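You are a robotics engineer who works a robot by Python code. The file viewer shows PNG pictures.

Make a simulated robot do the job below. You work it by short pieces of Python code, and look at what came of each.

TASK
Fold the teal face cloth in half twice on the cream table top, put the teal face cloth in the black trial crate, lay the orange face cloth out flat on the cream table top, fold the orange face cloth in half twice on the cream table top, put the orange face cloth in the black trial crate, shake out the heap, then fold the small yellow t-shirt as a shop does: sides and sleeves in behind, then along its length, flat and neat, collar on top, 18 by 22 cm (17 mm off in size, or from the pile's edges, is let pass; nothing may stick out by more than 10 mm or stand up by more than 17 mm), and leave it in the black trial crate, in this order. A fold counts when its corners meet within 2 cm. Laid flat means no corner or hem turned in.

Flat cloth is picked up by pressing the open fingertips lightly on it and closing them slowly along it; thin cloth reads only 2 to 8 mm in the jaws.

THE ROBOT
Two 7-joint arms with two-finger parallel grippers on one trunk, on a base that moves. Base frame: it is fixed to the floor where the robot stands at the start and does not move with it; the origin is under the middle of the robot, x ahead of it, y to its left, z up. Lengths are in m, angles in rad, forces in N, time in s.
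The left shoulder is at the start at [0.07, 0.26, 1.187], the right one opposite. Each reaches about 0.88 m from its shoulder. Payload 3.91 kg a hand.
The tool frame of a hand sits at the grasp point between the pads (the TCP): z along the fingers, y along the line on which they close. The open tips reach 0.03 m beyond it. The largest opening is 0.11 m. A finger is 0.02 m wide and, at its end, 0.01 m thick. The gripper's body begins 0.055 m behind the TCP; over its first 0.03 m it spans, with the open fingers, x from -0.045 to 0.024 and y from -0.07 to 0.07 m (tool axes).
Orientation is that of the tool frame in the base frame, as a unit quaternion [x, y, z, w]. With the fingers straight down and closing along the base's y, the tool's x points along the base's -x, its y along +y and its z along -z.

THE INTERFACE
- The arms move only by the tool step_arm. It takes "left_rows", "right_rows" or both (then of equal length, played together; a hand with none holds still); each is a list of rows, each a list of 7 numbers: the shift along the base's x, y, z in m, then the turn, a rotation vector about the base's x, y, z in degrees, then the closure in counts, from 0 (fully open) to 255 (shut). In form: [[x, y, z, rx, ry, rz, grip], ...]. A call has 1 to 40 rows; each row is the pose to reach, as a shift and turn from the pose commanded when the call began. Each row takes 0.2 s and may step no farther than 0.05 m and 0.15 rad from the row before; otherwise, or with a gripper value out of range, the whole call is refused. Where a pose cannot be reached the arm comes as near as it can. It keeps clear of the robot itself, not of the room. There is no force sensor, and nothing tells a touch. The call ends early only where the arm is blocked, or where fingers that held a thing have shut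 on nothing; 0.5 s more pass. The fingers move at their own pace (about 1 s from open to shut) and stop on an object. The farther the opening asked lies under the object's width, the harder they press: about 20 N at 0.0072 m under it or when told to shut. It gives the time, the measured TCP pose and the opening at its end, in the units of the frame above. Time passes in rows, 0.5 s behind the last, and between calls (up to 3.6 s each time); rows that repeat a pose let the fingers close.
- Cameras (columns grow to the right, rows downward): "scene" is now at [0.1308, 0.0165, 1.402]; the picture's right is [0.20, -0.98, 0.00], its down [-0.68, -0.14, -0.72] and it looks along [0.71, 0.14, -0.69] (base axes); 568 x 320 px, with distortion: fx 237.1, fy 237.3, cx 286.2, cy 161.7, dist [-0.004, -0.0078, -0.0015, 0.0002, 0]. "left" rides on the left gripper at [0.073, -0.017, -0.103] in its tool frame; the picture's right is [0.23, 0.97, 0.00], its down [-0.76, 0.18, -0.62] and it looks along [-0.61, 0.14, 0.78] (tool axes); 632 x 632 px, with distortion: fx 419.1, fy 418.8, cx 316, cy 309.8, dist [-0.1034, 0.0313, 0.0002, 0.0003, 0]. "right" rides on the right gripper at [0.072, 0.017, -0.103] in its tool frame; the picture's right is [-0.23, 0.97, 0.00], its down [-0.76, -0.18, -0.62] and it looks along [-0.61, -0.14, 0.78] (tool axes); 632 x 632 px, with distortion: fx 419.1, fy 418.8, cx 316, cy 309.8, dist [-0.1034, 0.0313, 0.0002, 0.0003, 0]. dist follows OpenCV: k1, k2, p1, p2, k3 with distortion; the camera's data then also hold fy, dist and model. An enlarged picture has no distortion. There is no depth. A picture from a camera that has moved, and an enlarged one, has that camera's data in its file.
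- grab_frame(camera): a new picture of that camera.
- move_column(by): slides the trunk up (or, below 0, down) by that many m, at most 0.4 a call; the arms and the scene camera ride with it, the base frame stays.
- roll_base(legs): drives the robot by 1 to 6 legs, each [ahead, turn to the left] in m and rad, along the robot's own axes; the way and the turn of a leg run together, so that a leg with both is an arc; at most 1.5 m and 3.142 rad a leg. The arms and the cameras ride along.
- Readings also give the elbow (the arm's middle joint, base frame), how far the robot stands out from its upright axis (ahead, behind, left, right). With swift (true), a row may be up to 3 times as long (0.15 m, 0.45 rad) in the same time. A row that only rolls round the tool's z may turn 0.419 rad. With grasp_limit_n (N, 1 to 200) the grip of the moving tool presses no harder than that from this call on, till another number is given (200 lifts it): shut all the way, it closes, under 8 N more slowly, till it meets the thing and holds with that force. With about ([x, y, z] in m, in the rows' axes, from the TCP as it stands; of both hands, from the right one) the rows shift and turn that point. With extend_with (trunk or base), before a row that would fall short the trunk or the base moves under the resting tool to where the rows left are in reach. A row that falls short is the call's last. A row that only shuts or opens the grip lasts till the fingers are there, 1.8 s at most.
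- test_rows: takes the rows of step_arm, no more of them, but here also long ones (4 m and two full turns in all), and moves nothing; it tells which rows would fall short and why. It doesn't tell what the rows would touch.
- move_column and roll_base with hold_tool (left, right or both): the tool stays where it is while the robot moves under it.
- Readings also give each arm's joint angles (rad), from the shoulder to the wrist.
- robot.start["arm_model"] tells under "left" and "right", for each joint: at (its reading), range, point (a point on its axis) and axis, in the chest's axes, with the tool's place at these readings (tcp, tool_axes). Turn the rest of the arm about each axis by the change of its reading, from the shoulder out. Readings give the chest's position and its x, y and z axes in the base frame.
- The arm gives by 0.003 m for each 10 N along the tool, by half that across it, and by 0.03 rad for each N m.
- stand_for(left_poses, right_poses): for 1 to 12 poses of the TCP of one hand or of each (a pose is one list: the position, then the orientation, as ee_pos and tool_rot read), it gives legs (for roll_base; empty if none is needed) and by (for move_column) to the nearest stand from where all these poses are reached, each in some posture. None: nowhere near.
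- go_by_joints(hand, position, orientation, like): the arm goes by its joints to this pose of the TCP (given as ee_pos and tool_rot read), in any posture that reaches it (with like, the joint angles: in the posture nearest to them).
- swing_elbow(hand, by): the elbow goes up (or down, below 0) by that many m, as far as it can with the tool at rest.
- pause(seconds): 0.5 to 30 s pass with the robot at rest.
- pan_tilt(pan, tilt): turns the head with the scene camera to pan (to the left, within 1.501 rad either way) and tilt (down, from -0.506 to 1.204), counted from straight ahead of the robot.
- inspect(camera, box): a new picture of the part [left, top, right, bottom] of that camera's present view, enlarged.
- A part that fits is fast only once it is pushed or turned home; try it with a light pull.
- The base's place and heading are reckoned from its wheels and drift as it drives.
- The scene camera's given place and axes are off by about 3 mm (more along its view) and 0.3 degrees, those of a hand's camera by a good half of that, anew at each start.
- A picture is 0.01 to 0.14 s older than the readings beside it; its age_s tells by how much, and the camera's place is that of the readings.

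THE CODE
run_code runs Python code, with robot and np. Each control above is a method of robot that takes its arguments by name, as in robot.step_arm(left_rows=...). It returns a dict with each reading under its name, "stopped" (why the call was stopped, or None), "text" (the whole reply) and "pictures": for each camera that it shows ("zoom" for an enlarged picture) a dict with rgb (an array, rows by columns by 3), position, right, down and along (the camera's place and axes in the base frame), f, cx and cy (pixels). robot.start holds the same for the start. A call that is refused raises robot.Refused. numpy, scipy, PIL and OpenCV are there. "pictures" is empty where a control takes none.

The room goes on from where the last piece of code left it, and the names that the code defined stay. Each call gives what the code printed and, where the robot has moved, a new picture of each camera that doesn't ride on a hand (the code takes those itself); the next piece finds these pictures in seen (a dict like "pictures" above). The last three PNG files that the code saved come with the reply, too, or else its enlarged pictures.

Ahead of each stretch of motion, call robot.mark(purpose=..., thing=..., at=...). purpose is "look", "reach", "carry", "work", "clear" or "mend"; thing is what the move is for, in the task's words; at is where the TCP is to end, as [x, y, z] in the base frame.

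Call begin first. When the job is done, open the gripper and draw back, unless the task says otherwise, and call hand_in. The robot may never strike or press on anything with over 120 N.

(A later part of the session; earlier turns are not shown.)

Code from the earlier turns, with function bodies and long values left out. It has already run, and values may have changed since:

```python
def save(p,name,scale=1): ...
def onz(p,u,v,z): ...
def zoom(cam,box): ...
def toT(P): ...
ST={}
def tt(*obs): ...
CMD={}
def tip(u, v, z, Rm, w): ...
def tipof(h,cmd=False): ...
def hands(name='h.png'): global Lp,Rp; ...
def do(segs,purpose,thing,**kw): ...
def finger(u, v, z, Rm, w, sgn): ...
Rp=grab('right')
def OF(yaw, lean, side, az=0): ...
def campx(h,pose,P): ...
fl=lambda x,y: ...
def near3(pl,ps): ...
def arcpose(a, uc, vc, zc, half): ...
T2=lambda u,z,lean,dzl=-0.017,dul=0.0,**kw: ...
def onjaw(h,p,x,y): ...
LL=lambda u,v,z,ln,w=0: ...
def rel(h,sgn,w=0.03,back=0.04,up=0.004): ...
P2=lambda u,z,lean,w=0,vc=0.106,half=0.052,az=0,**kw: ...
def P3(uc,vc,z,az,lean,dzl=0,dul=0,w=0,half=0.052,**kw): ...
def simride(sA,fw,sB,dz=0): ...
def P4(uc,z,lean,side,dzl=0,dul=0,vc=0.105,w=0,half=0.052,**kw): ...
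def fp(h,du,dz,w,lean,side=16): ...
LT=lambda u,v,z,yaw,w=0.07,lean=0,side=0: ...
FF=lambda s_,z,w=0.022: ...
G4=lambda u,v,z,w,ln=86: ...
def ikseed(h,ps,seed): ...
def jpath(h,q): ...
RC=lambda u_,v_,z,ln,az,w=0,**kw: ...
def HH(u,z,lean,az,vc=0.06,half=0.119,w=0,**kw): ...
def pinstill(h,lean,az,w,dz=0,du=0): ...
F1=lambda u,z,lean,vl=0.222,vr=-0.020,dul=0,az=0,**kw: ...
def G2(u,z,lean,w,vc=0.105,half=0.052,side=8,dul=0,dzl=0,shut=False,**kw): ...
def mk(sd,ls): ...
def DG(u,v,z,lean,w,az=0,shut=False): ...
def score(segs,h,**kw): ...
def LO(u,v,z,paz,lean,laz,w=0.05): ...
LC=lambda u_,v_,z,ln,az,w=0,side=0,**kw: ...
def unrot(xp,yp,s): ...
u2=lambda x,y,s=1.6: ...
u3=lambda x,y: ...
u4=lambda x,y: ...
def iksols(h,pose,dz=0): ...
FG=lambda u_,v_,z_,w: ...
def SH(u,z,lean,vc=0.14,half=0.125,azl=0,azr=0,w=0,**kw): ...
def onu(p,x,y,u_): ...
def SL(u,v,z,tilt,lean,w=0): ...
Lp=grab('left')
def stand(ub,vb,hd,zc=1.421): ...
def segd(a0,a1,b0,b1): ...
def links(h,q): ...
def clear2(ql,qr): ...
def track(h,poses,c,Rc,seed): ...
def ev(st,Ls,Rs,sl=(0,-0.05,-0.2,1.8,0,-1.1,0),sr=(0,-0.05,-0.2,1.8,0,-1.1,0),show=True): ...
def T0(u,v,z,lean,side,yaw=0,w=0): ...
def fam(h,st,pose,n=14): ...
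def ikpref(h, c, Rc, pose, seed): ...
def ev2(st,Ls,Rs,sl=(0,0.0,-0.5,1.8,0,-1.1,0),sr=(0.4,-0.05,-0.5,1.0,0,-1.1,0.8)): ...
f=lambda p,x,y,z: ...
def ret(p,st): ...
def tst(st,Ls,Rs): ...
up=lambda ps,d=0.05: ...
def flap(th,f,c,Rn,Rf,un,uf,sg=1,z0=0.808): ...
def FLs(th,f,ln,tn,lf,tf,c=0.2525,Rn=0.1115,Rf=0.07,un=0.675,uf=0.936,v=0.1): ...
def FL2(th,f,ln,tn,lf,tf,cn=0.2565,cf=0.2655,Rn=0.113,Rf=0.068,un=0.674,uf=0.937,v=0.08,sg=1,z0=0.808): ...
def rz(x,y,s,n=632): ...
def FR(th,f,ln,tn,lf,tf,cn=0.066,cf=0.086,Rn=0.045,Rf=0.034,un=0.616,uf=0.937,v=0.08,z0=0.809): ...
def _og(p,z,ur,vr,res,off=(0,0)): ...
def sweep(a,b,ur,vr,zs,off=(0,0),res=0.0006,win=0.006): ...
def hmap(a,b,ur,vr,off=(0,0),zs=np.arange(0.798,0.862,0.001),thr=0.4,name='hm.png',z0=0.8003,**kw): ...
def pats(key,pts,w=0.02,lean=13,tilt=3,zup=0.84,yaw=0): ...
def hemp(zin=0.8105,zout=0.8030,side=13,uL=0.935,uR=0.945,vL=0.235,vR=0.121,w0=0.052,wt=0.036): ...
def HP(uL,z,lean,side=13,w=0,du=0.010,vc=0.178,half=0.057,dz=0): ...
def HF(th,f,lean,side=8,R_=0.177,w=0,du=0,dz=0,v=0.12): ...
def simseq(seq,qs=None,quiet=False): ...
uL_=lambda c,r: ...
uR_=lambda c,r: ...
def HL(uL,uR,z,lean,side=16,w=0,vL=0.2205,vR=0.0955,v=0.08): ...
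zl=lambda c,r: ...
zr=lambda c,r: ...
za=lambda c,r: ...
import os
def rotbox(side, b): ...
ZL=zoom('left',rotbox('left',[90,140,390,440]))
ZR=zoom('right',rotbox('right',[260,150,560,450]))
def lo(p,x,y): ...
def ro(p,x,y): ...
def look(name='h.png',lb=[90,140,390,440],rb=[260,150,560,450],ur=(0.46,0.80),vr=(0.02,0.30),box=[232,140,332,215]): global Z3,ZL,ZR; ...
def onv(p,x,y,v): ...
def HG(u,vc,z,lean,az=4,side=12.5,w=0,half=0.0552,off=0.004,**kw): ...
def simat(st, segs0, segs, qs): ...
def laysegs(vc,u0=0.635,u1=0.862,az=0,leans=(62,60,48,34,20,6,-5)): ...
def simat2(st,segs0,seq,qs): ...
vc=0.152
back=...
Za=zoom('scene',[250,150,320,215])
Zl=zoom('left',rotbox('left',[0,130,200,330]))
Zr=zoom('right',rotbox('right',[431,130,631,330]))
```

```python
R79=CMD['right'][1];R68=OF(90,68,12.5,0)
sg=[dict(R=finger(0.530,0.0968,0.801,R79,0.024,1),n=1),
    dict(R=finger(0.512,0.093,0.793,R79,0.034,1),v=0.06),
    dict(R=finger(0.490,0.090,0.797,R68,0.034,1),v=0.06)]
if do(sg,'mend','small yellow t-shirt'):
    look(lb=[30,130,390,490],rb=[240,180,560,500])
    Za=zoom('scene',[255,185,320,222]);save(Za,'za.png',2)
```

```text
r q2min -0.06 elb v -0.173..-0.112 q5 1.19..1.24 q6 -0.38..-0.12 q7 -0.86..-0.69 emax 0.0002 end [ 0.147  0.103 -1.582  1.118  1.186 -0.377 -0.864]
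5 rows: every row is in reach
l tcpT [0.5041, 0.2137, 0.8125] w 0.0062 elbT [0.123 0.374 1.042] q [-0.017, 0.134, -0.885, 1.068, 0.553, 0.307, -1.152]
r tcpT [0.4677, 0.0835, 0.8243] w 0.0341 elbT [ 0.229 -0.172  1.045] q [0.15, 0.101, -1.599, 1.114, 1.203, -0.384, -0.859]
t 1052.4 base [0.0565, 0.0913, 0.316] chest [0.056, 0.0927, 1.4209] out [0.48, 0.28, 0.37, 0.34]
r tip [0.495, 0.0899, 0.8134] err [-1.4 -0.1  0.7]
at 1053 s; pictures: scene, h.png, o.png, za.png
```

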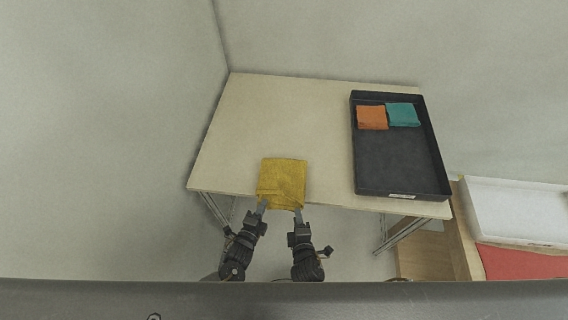

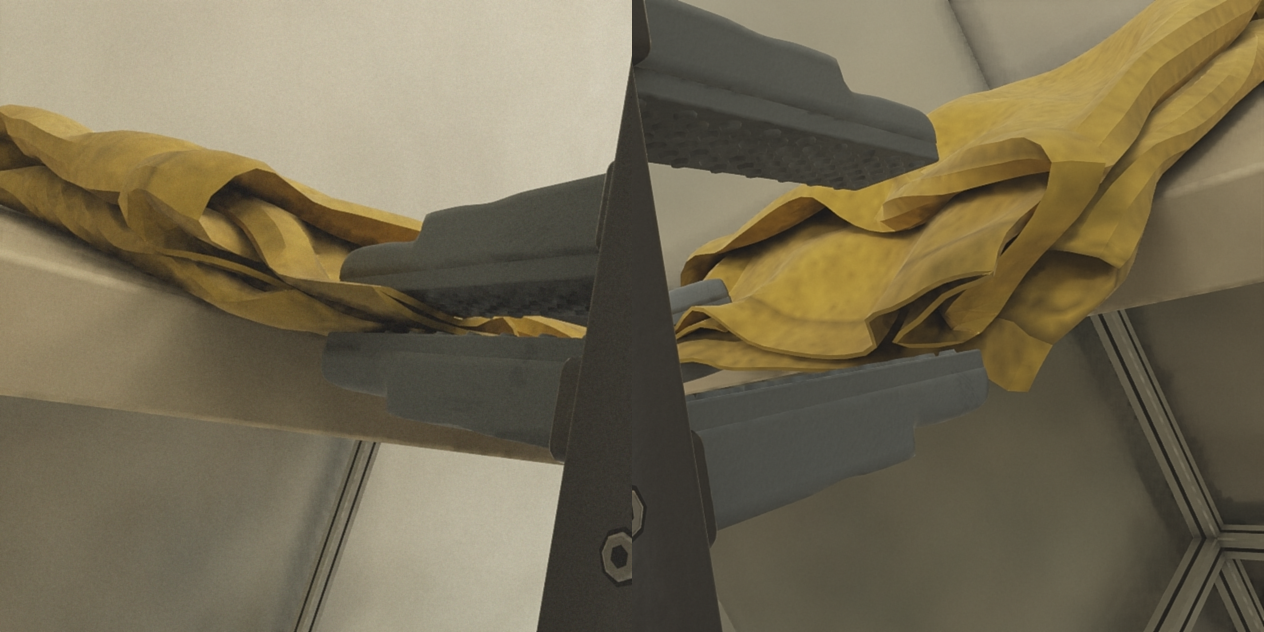

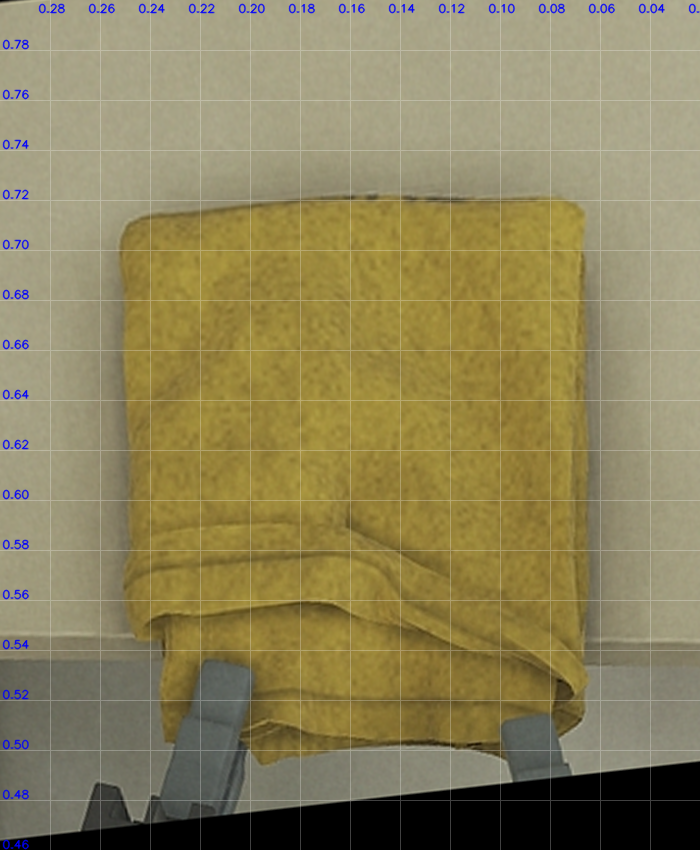

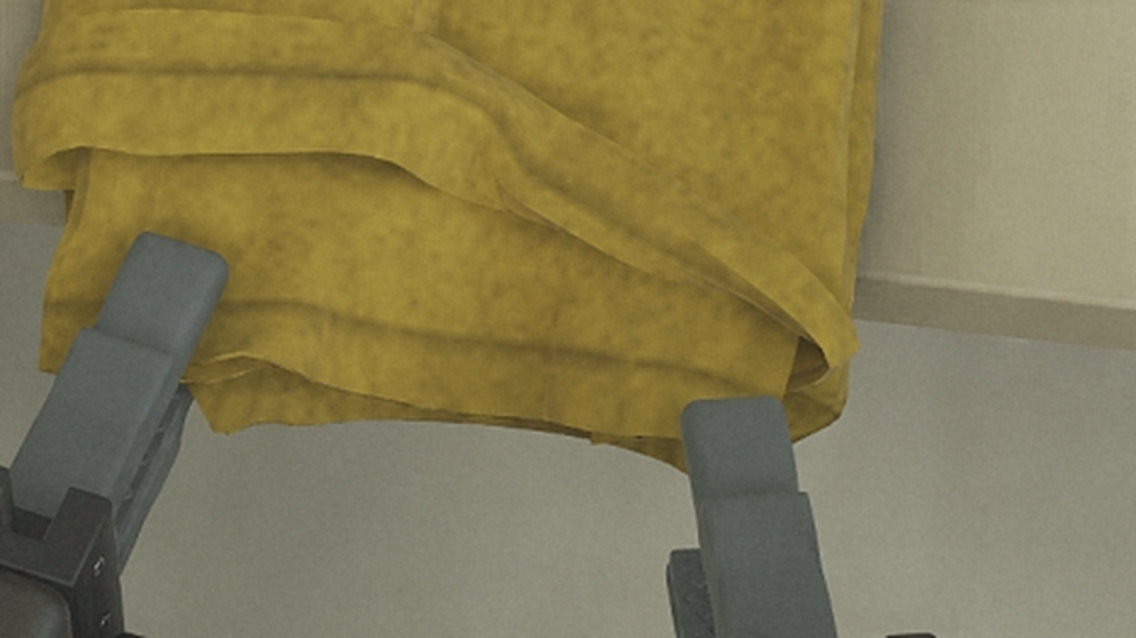

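```python
print('panel corner',tt(ro(ZR,264,345),(Za,592/2,444/2)))
print('collar tip',tt(ro(ZR,396,391),(Za,694/2,476/2)),[onv(*ro(ZR,396,391),v).round(4) for v in (0.088,0.092,0.096)])
for nm,(x,y) in dict(panel_r=(340,338),back_corner=(360,275),step=(240,355),shoulder=(450,315),shcorner=(490,268),wrap=(420,165),collar_seam=(365,320)).items():
    print(nm,[onv(*ro(ZR,x,y),v).round(3).tolist() for v in (0.07,0.08,0.09,0.10,0.12)])
print([toT(onz(Za,x/2,y/2,0.805)).round(4).tolist() for x,y in [(592,444),(640,437),(785,392),(845,420),(690,474),(800,440)]])
```

```text
panel corner (array([0.508, 0.118, 0.794]), array([0.001, 0.001]))
collar tip (array([0.512, 0.094, 0.776]), array([0.003, 0.003])) [array([0.508, 0.088, 0.779]), array([0.513, 0.092, 0.777]), array([0.518, 0.096, 0.774])]
panel_r [[0.478, 0.07, 0.804], [0.49, 0.08, 0.8], [0.502, 0.09, 0.795], [0.514, 0.1, 0.791], [0.537, 0.12, 0.782]]
back_corner [[0.49, 0.07, 0.81], [0.503, 0.08, 0.806], [0.516, 0.09, 0.802], [0.53, 0.1, 0.799], [0.557, 0.12, 0.791]]
step [[0.457, 0.07, 0.812], [0.466, 0.08, 0.809], [0.476, 0.09, 0.806], [0.485, 0.1, 0.802], [0.503, 0.12, 0.795]]
shoulder [[0.509, 0.07, 0.793], [0.525, 0.08, 0.787], [0.54, 0.09, 0.781], [0.556, 0.1, 0.775], [0.588, 0.12, 0.763]]
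shcorner [[0.529, 0.07, 0.793], [0.547, 0.08, 0.787], [0.566, 0.09, 0.782], [0.584, 0.1, 0.776], [0.621, 0.12, 0.764]]
wrap [[0.522, 0.07, 0.819], [0.539, 0.08, 0.816], [0.556, 0.09, 0.814], [0.574, 0.1, 0.811], [0.608, 0.12, 0.806]]
collar_seam [[0.486, 0.07, 0.803], [0.499, 0.08, 0.799], [0.511, 0.09, 0.794], [0.524, 0.1, 0.79], [0.55, 0.12, 0.781]]
[[0.5037, 0.1178, 0.805], [0.5063, 0.108, 0.805], [0.5197, 0.0787, 0.805], [0.5149, 0.0657, 0.805], [0.4995, 0.0968, 0.805], [0.5095, 0.0747, 0.805]]
at 1053 s; pictures: none, as the robot has not moved
```

```python
R75=OF(90,75,12.5,0)
sg=[dict(R=finger(0.496,0.096,0.786,R75,0.032,1),v=0.07),
    dict(R=finger(0.523,0.102,0.7865,R75,0.032,1),v=0.05)]
if do(sg,'mend','small yellow t-shirt'):
    look(lb=[30,130,390,490],rb=[240,180,560,500])
```

```text
r q2min -0.04 elb v -0.154..-0.119 q5 1.18..1.23 q6 -0.30..-0.21 q7 -0.80..-0.69 emax 0.0002 end [ 0.17  -0.037 -1.559  0.748  1.177 -0.209 -0.692]
5 rows: every row is in reach
l tcpT [0.5043, 0.2133, 0.8125] w 0.0062 elbT [0.123 0.374 1.042] q [-0.017, 0.134, -0.885, 1.068, 0.553, 0.307, -1.152]
r tcpT [0.4975, 0.0957, 0.8104] w 0.031 elbT [ 0.23  -0.119  1.049] q [0.164, -0.04, -1.546, 0.752, 1.18, -0.201, -0.709]
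t 1054.1 base [0.0565, 0.0913, 0.316] chest [0.0564, 0.0921, 1.4209] out [0.48, 0.28, 0.37, 0.32]
r tip [0.5258, 0.1021, 0.8028] err [-1.3  0.1  0.9]
at 1054 s; pictures: scene, h.png, o.png
```

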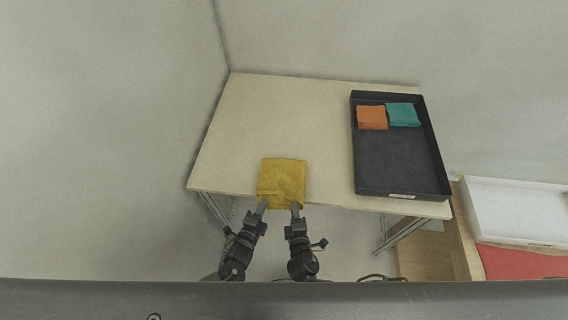

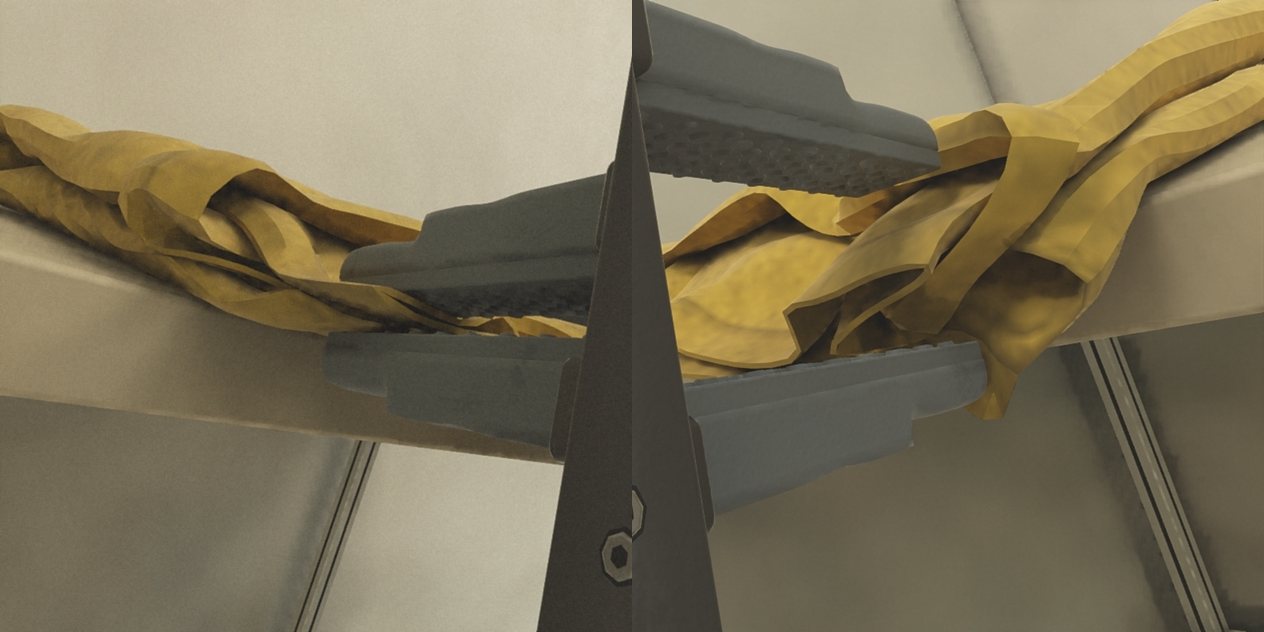

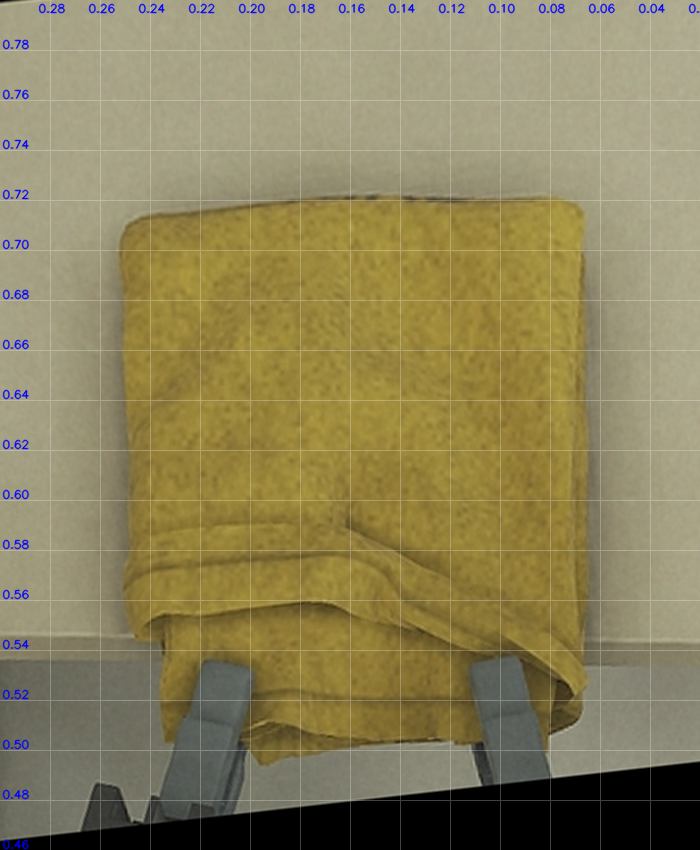

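```python
sg=[dict(R=finger(0.526,0.102,0.793,R75,0.018,1),n=2),
    dict(R=finger(0.526,0.102,0.800,R75,0.006,1),n=2)]
last=list(sg[-1]['R']);last[2]=0
sg.append(dict(R=last,n=1))
L79b=CMD['left'][1];L68=OF(-90,70,-12.5,0)
if do(sg,'mend','small yellow t-shirt'):
    print(ST['right_gripper_width'])
    if 0.0015<ST['right_gripper_width']<0.0055:
        sg=[dict(R=tip(0.524,0.102,0.815,R75,0),L=finger(0.534,0.2072,0.800,L79b,0.026,-1),n=2),
            dict(L=finger(0.513,0.212,0.790,L79b,0.038,-1),v=0.06),
            dict(L=finger(0.488,0.220,0.793,L68,0.038,-1),v=0.06)]
        do(sg,'mend','small yellow t-shirt')
    look(lb=[70,180,390,500],rb=[240,180,560,500])
    Za=zoom('scene',[255,185,320,222]);save(Za,'za.png',2)
```

```text
r q2min -0.04 elb v -0.120..-0.118 q5 1.17..1.17 q6 -0.20..-0.20 q7 -0.70..-0.70 emax 0.0000 end [ 0.166 -0.036 -1.546  0.756  1.175 -0.2   -0.705]
5 rows: every row is in reach
l tcpT [0.5042, 0.2135, 0.8125] w 0.0062 elbT [0.123 0.374 1.042] q [-0.017, 0.134, -0.885, 1.068, 0.553, 0.307, -1.152]
r tcpT [0.4968, 0.0957, 0.8113] w 0.004 elbT [ 0.23  -0.12   1.049] q [0.162, -0.037, -1.546, 0.763, 1.182, -0.202, -0.714]
t 1055.9 base [0.0565, 0.0913, 0.316] chest [0.0563, 0.0923, 1.4209] out [0.48, 0.28, 0.37, 0.32]
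r tip [0.5251, 0.1021, 0.8038] err [-1.7  0.1  0.9]
0.004
   l q2min 0.14 elb v 0.374..0.415 q5 0.52..0.57 q6 0.04..0.30 q7 -1.18..-1.15 emax 0.0001 end [-0.107  0.257 -0.906  1.351  0.517  0.042 -1.176]
   r q2min -0.02 elb v -0.134..-0.127 q5 1.19..1.20 q6 -0.24..-0.22 q7 -0.77..-0.74 emax 0.0003 end [ 0.168  0.    -1.564  0.863  1.199 -0.24  -0.766]
6 rows: every row is in reach
l tcpT [0.4648, 0.2259, 0.8209] w 0.0381 elbT [0.082 0.415 1.049] q [-0.113, 0.257, -0.904, 1.354, 0.518, 0.045, -1.183]
r tcpT [0.4944, 0.0951, 0.8236] w 0.004 elbT [ 0.232 -0.134  1.048] q [0.166, 0.003, -1.564, 0.876, 1.206, -0.244, -0.778]
t 1057.6 base [0.0565, 0.0913, 0.316] chest [0.0565, 0.0922, 1.4209] out [0.45, 0.28, 0.42, 0.32]
l tip [0.4923, 0.2194, 0.8109] err [-2.2 -0.6  0.1]
r tip [0.5227, 0.1014, 0.816] err [-1.3 -0.6  1. ]
at 1058 s; pictures: scene, h.png, o.png, za.png
```

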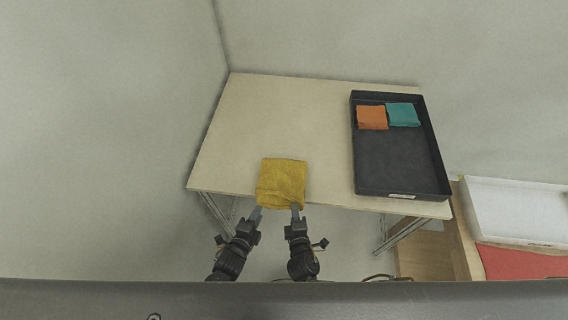

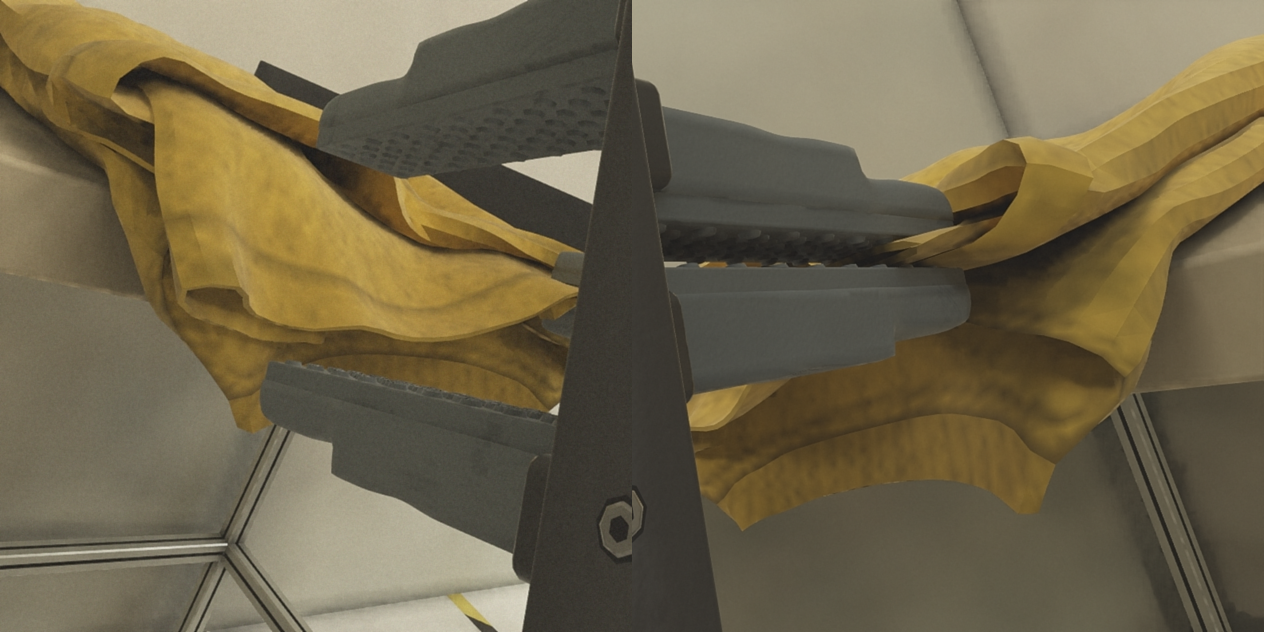

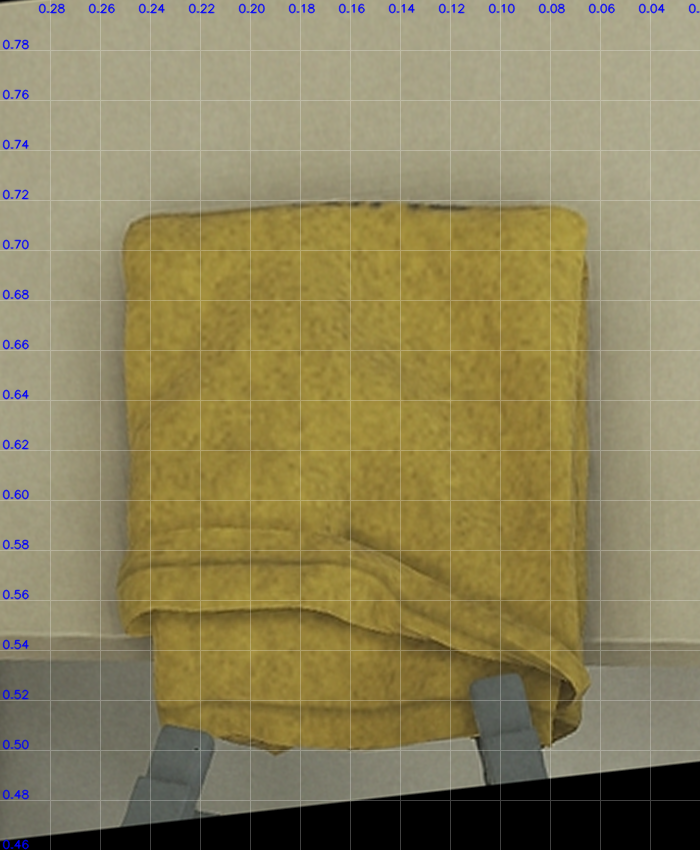

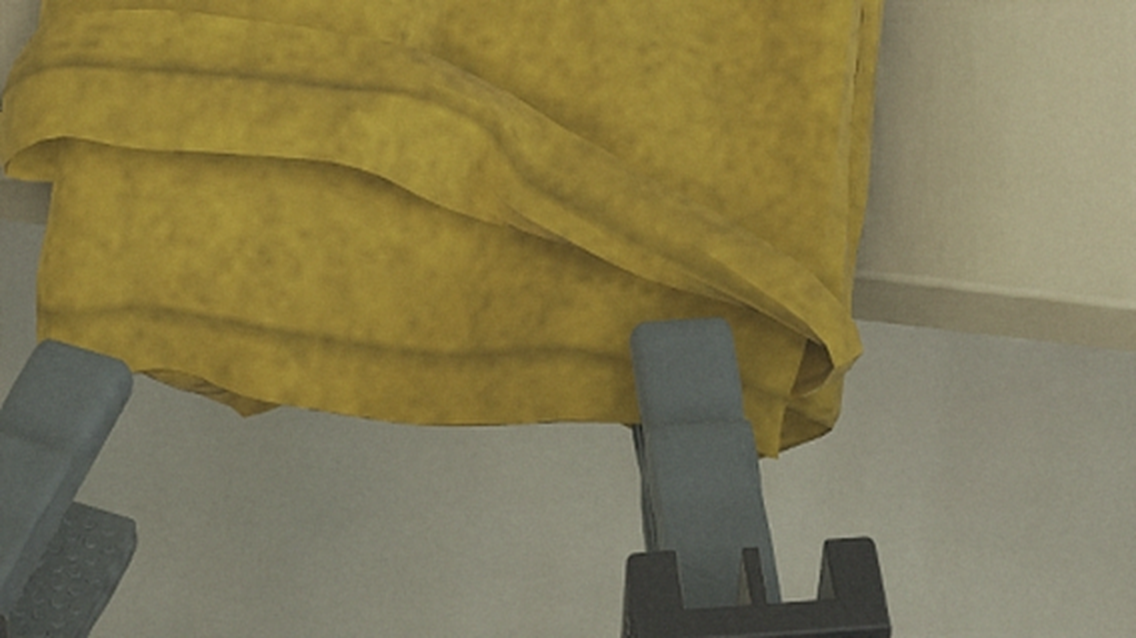

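```python
print('L collar tip',tt(lo(ZL,243,430),ro(ZR,112,530)),' R collar tip',[onv(*ro(ZR,398,515),v).round(4) for v in (0.094,0.098)])
print('hem corner',tt(lo(ZL,186,292),(Za,38/2,340/2)))
print('hem 2',tt(lo(ZL,243,290),(Za,135/2,372/2)))
print('panel end',tt(lo(ZL,325,340),(Za,235/2,393/2)))
for nm,(x,y) in dict(panel=(200,320),panel2=(260,338),sh=(150,300),sh2=(205,365)).items():
    print(nm,[onv(*lo(ZL,x,y),v).round(3).tolist() for v in (0.235,0.225,0.215,0.205)])
```

```text
L collar tip (array([0.524, 0.2  , 0.758]), array([0., 0.]))  R collar tip [array([0.518, 0.094, 0.768]), array([0.523, 0.098, 0.765])]
hem corner (array([0.516, 0.237, 0.793]), array([0.003, 0.003]))
hem 2 (array([0.516, 0.22 , 0.793]), array([0.003, 0.003]))
panel end (array([0.514, 0.197, 0.787]), array([0.001, 0.001]))
panel [[0.507, 0.235, 0.789], [0.522, 0.225, 0.784], [0.537, 0.215, 0.779], [0.552, 0.205, 0.773]]
panel2 [[0.488, 0.235, 0.795], [0.501, 0.225, 0.79], [0.514, 0.215, 0.785], [0.527, 0.205, 0.781]]
sh [[0.527, 0.235, 0.785], [0.544, 0.225, 0.779], [0.561, 0.215, 0.773], [0.578, 0.205, 0.767]]
sh2 [[0.5, 0.235, 0.783], [0.514, 0.225, 0.777], [0.528, 0.215, 0.771], [0.542, 0.205, 0.765]]
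at 1058 s; pictures: none, as the robot has not moved
```

```python
L75=OF(-90,75,-12.5,0)
sg=[dict(L=finger(0.496,0.223,0.777,L75,0.044,-1),v=0.08),
    dict(L=finger(0.527,0.219,0.778,L75,0.044,-1),v=0.06),
    dict(L=finger(0.527,0.219,0.795,L75,0.026,-1),n=2)]
if do(sg,'mend','small yellow t-shirt'):
    look(lb=[70,180,390,500],rb=[240,180,560,500])
```

```text
l q2min 0.17 elb v 0.388..0.406 q5 0.51..0.54 q6 0.13..0.23 q7 -1.16..-1.14 emax 0.0002 end [-0.031  0.191 -0.887  1.176  0.517  0.186 -1.148]
7 rows: every row is in reach
l tcpT [0.4997, 0.2251, 0.8153] w 0.0264 elbT [0.113 0.395 1.045] q [-0.037, 0.194, -0.887, 1.185, 0.515, 0.183, -1.15]
r tcpT [0.4943, 0.0954, 0.8236] w 0.004 elbT [ 0.232 -0.134  1.048] q [0.166, 0.002, -1.564, 0.876, 1.206, -0.244, -0.778]
t 1060.1 base [0.0565, 0.0913, 0.316] chest [0.0565, 0.0923, 1.4209] out [0.48, 0.28, 0.39, 0.32]
l tip [0.528, 0.2185, 0.8077] err [-2.4 -0.5  0.1]
at 1060 s; pictures: scene, h.png, o.png
```

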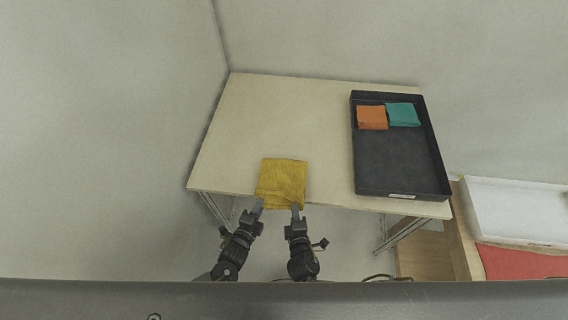

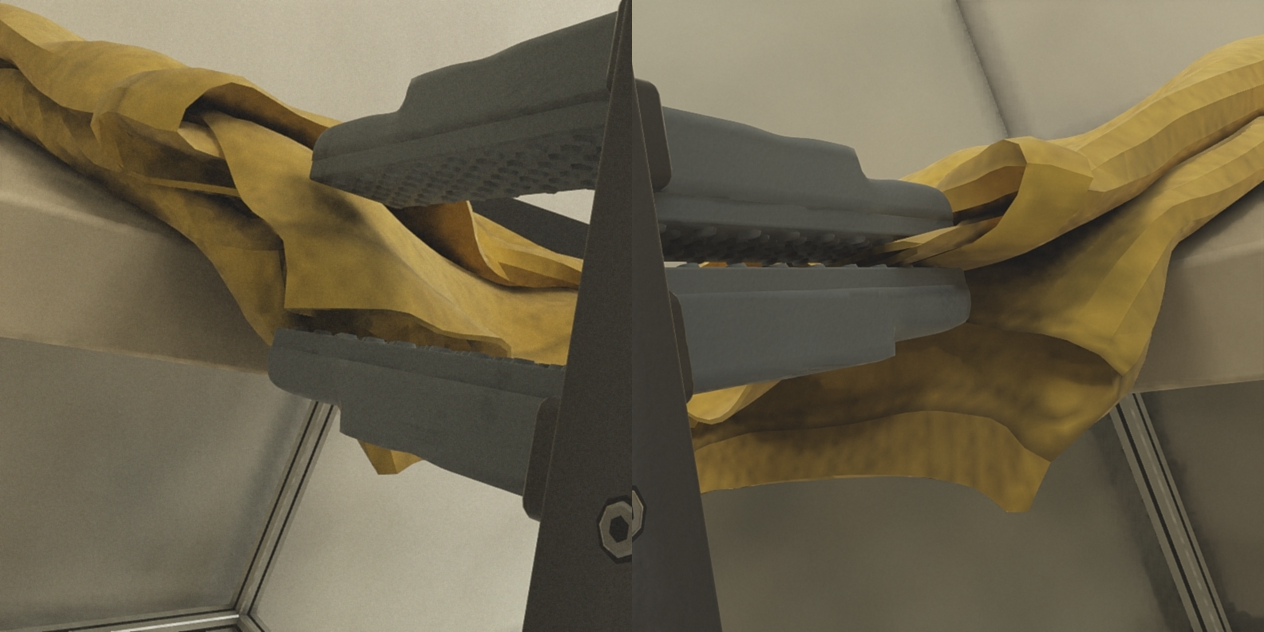

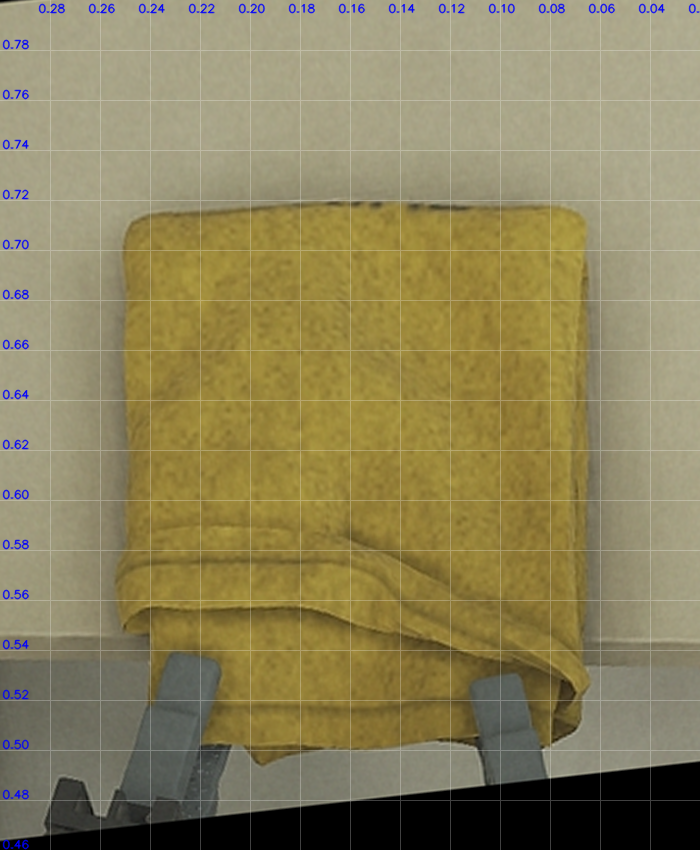

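```python
sg=[dict(L=finger(0.525,0.219,0.804,L75,0.014,-1),n=2),
    dict(L=finger(0.525,0.219,0.808,L75,0.006,-1),n=1)]
last=list(sg[-1]['L']);last[2]=0
sg.append(dict(L=last,n=1))
sg.append(dict(L=tip(0.528,0.219,0.828,L75,0),R=tip(0.527,0.102,0.828,R75,0),v=0.05))
if do(sg,'mend','small yellow t-shirt'):
    look(lb=[70,180,390,500],rb=[240,180,560,500])
```

```text
l q2min 0.19 elb v 0.395..0.406 q5 0.52..0.52 q6 0.11..0.18 q7 -1.18..-1.15 emax 0.0002 end [-0.053  0.227 -0.894  1.294  0.521  0.115 -1.177]
   r q2min 0.00 elb v -0.145..-0.134 q5 1.20..1.21 q6 -0.28..-0.24 q7 -0.82..-0.77 emax 0.0002 end [ 0.181  0.032 -1.574  0.959  1.214 -0.277 -0.822]
6 rows: every row is in reach
l tcpT [0.4967, 0.2254, 0.836] w 0.0034 elbT [0.103 0.409 1.047] q [-0.059, 0.232, -0.894, 1.306, 0.518, 0.112, -1.178]
r tcpT [0.4973, 0.095, 0.8361] w 0.004 elbT [ 0.237 -0.146  1.048] q [0.176, 0.033, -1.571, 0.967, 1.218, -0.278, -0.833]
t 1061.9 base [0.0565, 0.0913, 0.316] chest [0.0563, 0.0923, 1.4209] out [0.47, 0.28, 0.41, 0.32]
l tip [0.525, 0.2188, 0.8284] err [-3.  -0.2  0.4]
r tip [0.5256, 0.1014, 0.8285] err [-1.4 -0.6  0.5]
at 1062 s; pictures: scene, h.png, o.png
```

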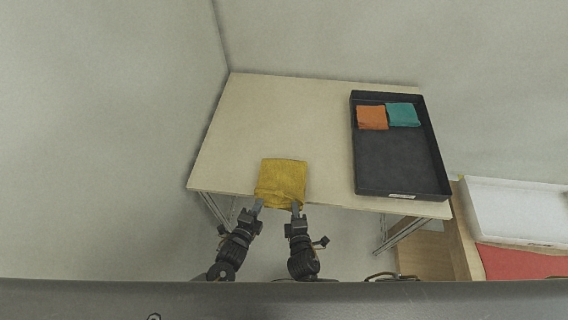

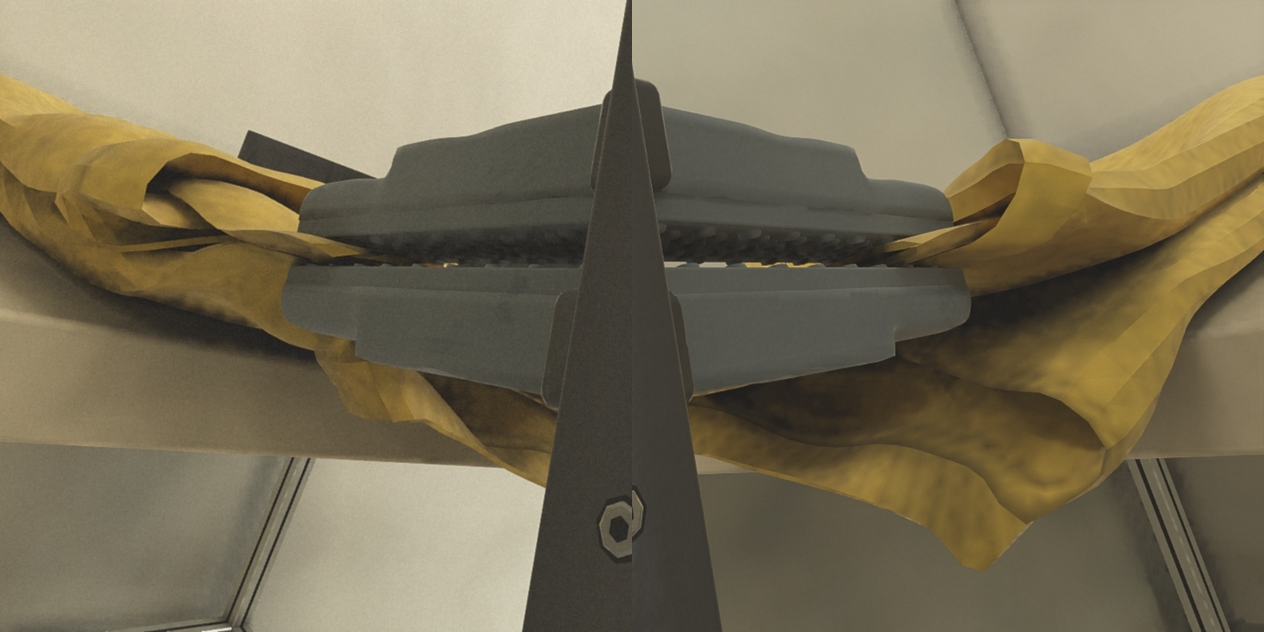

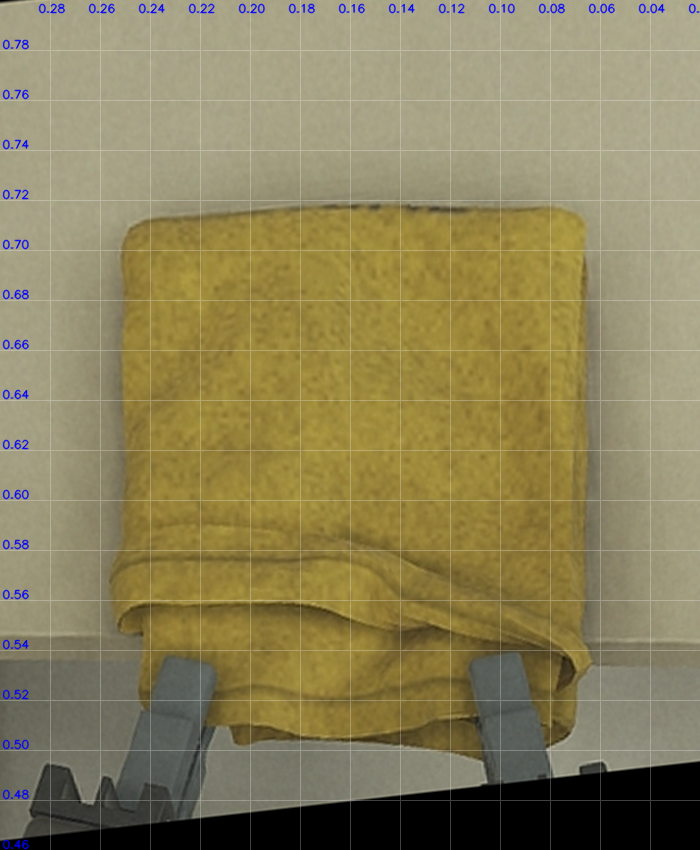

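```python
Zl=zoom('left',rotbox('left',[140,250,290,400]));save(np.rot90(Zl['rgb'],1),'zl.png',1.5)
hands('_h.png');os.remove('_h.png');save(np.hstack([np.rot90(Lp['rgb'],1),np.rot90(Rp['rgb'],-1)]),'h.png')
Za=zoom('scene',[255,185,320,222]);save(Za,'za.png',2)
```

```text
at 1062 s; pictures: zl.png, h.png, za.png
```

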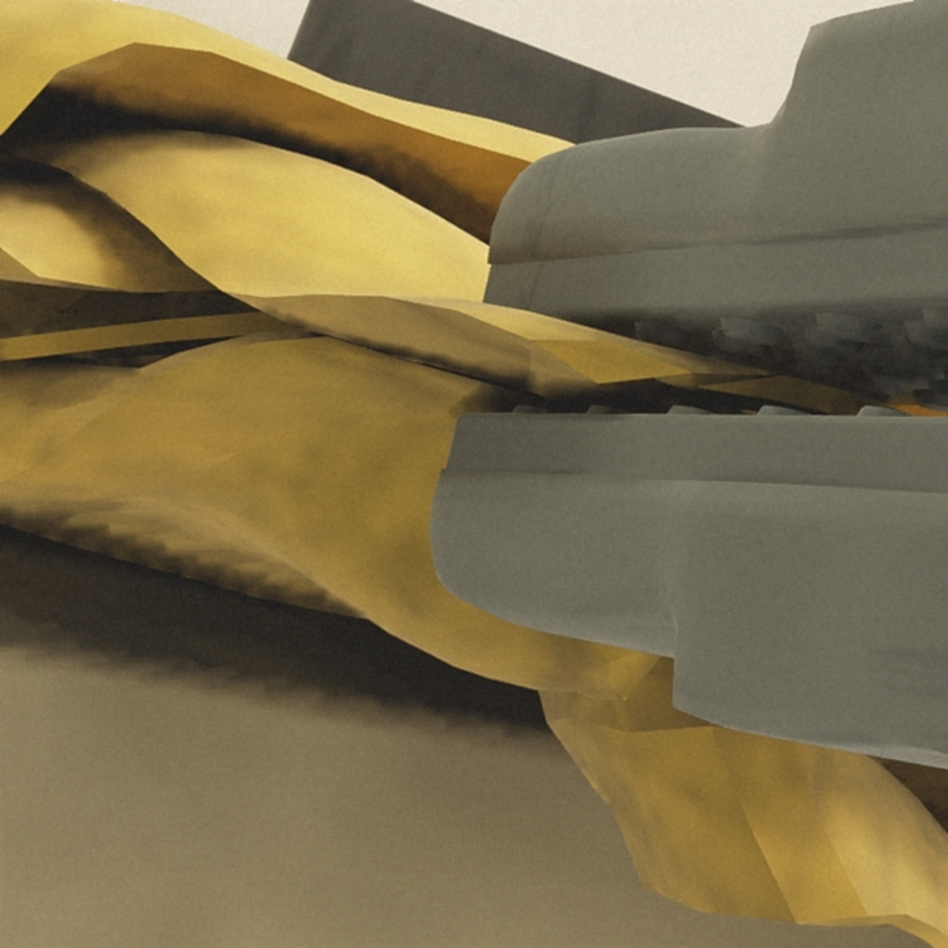

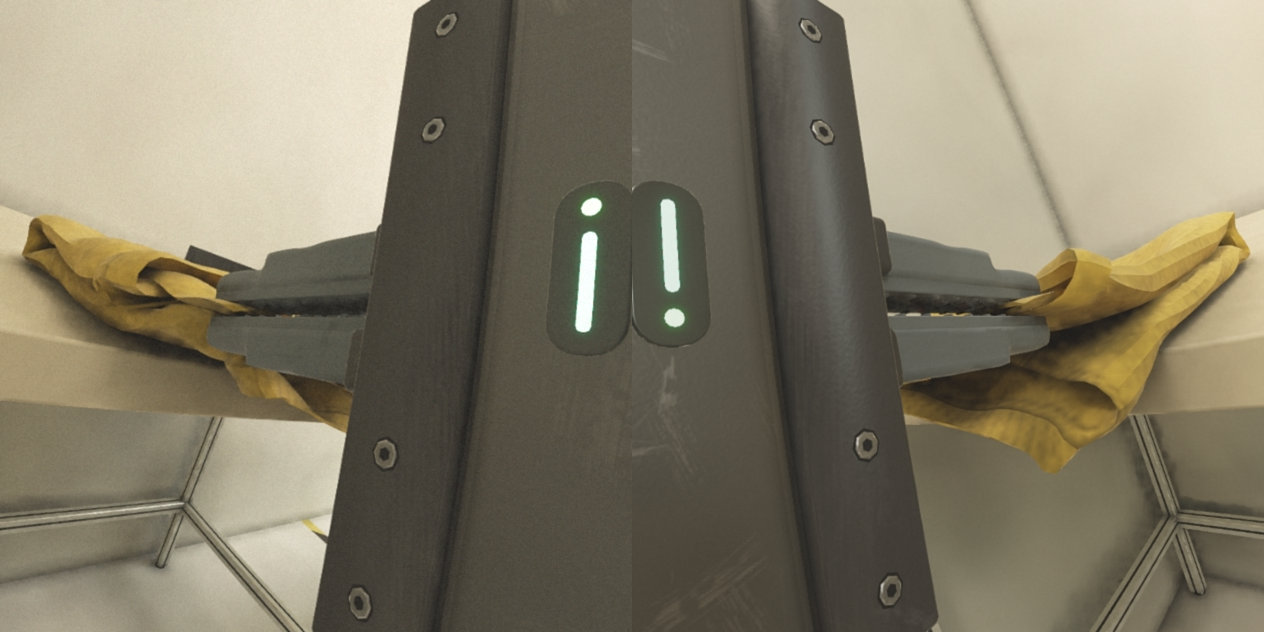

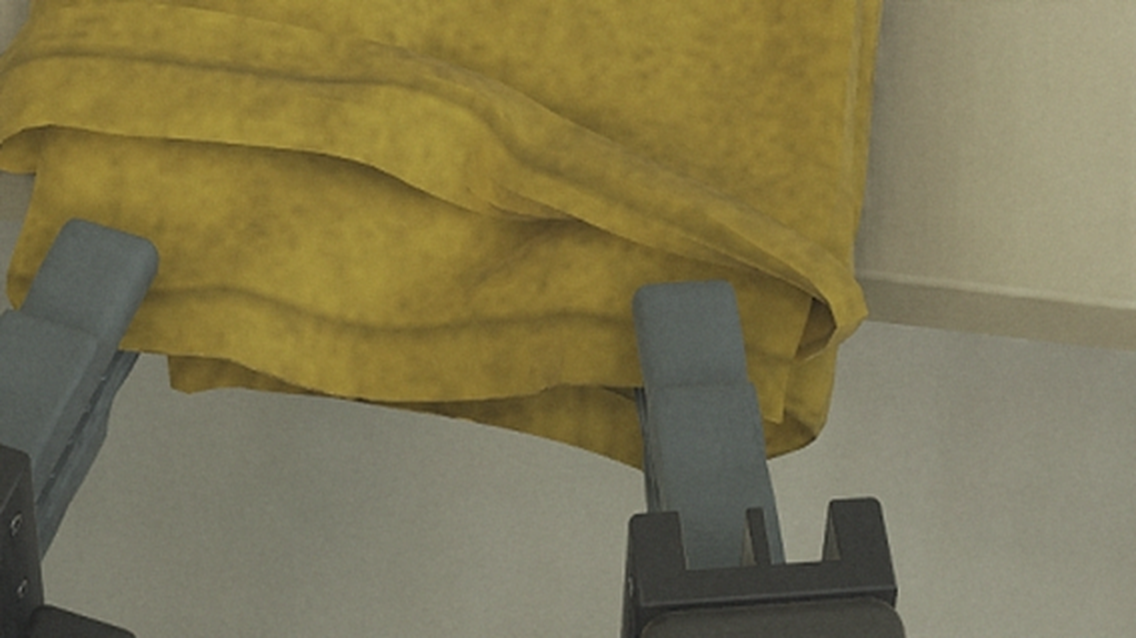

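```python
def HH(u,z,lean,vL=0.219,vR=0.102,dl=0.001,w=0,side=12.5,**kw):
    return dict(L=tip(u+dl,vL,z,OF(-90,lean,-side,0),w),R=tip(u,vR,z,OF(90,lean,side,0),w),**kw)
if do([HH(0.533,0.853,78,v=0.06)],'mend','small yellow t-shirt'):
    look(lb=[70,200,390,520],rb=[240,200,560,520])
```

```text
l q2min 0.23 elb v 0.408..0.412 q5 0.53..0.54 q6 0.11..0.11 q7 -1.20..-1.19 emax 0.0001 end [-0.055  0.242 -0.896  1.356  0.539  0.115 -1.205]
   r q2min 0.04 elb v -0.152..-0.148 q5 1.23..1.26 q6 -0.28..-0.28 q7 -0.89..-0.85 emax 0.0002 end [ 0.195  0.053 -1.588  1.034  1.265 -0.276 -0.889]
3 rows: every row is in reach
l tcpT [0.503, 0.2249, 0.8589] w 0.0034 elbT [0.102 0.413 1.047] q [-0.059, 0.244, -0.897, 1.361, 0.539, 0.115, -1.211]
r tcpT [0.5027, 0.0947, 0.8596] w 0.004 elbT [ 0.242 -0.152  1.048] q [0.188, 0.052, -1.583, 1.037, 1.271, -0.267, -0.899]
t 1063.2 base [0.0565, 0.0913, 0.316] chest [0.0566, 0.0923, 1.4208] out [0.48, 0.28, 0.41, 0.32]
l tip [0.5316, 0.2183, 0.8528] err [-2.4 -0.7 -0.2]
r tip [0.5314, 0.1011, 0.8536] err [-1.6 -0.9  0.6]
at 1063 s; pictures: scene, h.png, o.png
```

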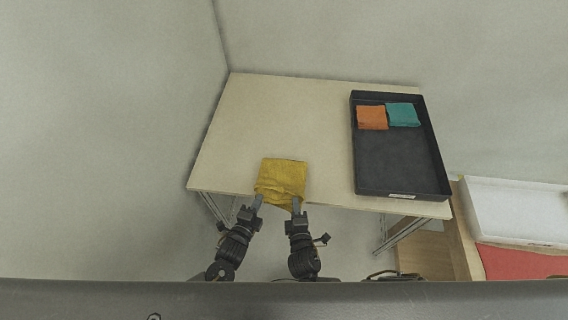

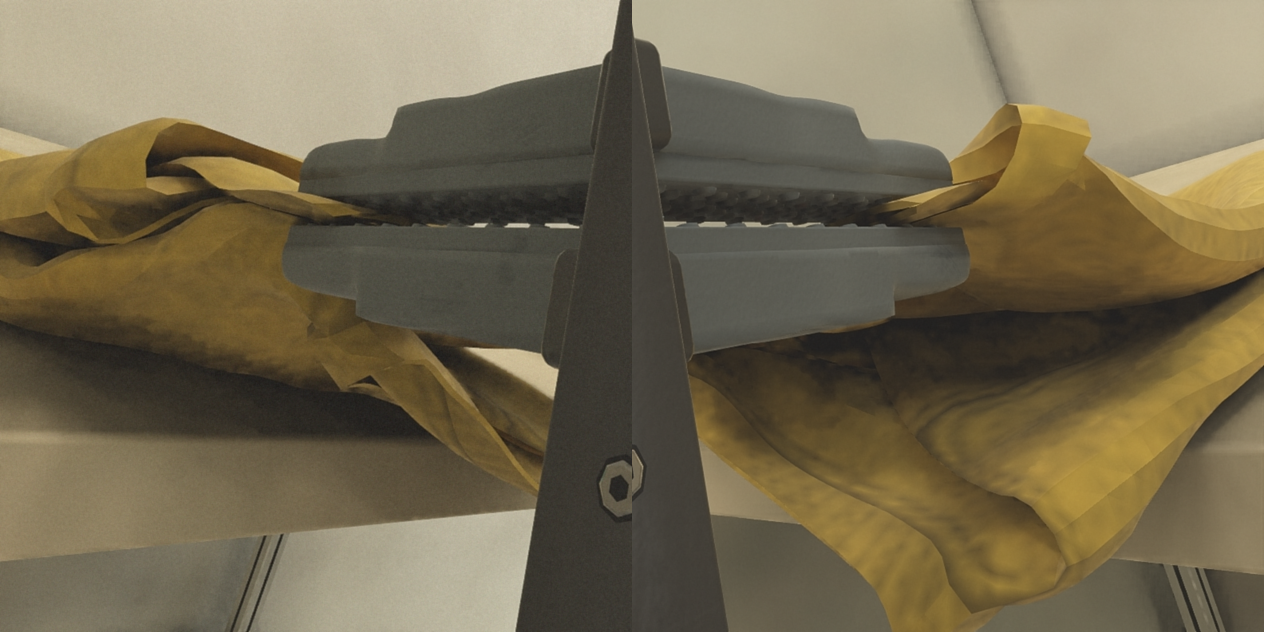

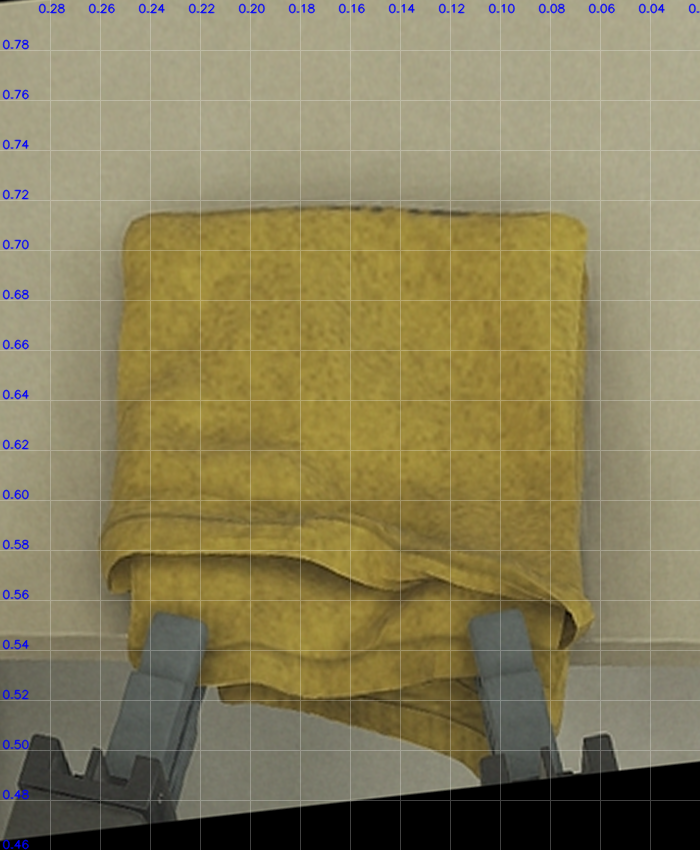

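```python
L70=OF(-90,70,-12.5,0)
sg=[HH(0.529,0.836,74,v=0.06),
    dict(L=finger(0.529,0.219,0.834,L70,0.014,-1),n=2),
    dict(L=finger(0.522,0.220,0.836,L70,0.014,-1),n=2)]
if do(sg,'mend','small yellow t-shirt'):
    look(lb=[70,200,390,520],rb=[240,200,560,520])
```

```text
l q2min 0.24 elb v 0.412..0.424 q5 0.48..0.52 q6 -0.07..0.09 q7 -1.20..-1.19 emax 0.0002 end [-0.069  0.276 -0.89   1.455  0.485 -0.073 -1.198]
   r q2min 0.06 elb v -0.155..-0.154 q5 1.21..1.24 q6 -0.31..-0.29 q7 -0.88..-0.87 emax 0.0002 end [ 0.187  0.059 -1.568  1.044  1.209 -0.313 -0.871]
6 rows: every row is in reach
l tcpT [0.4941, 0.2265, 0.8527] w 0.0136 elbT [0.096 0.424 1.05 ] q [-0.075, 0.278, -0.892, 1.461, 0.487, -0.073, -1.203]
r tcpT [0.4995, 0.0955, 0.8448] w 0.004 elbT [ 0.241 -0.155  1.048] q [0.183, 0.058, -1.562, 1.045, 1.213, -0.307, -0.876]
t 1065.0 base [0.0565, 0.0913, 0.316] chest [0.0562, 0.0924, 1.4209] out [0.47, 0.28, 0.42, 0.33]
l tip [0.5216, 0.22, 0.8427] err [-2.8  0.   0.1]
r tip [0.5277, 0.1019, 0.8368] err [-1.3 -0.1  0.8]
at 1066 s; pictures: scene, h.png, o.png
```

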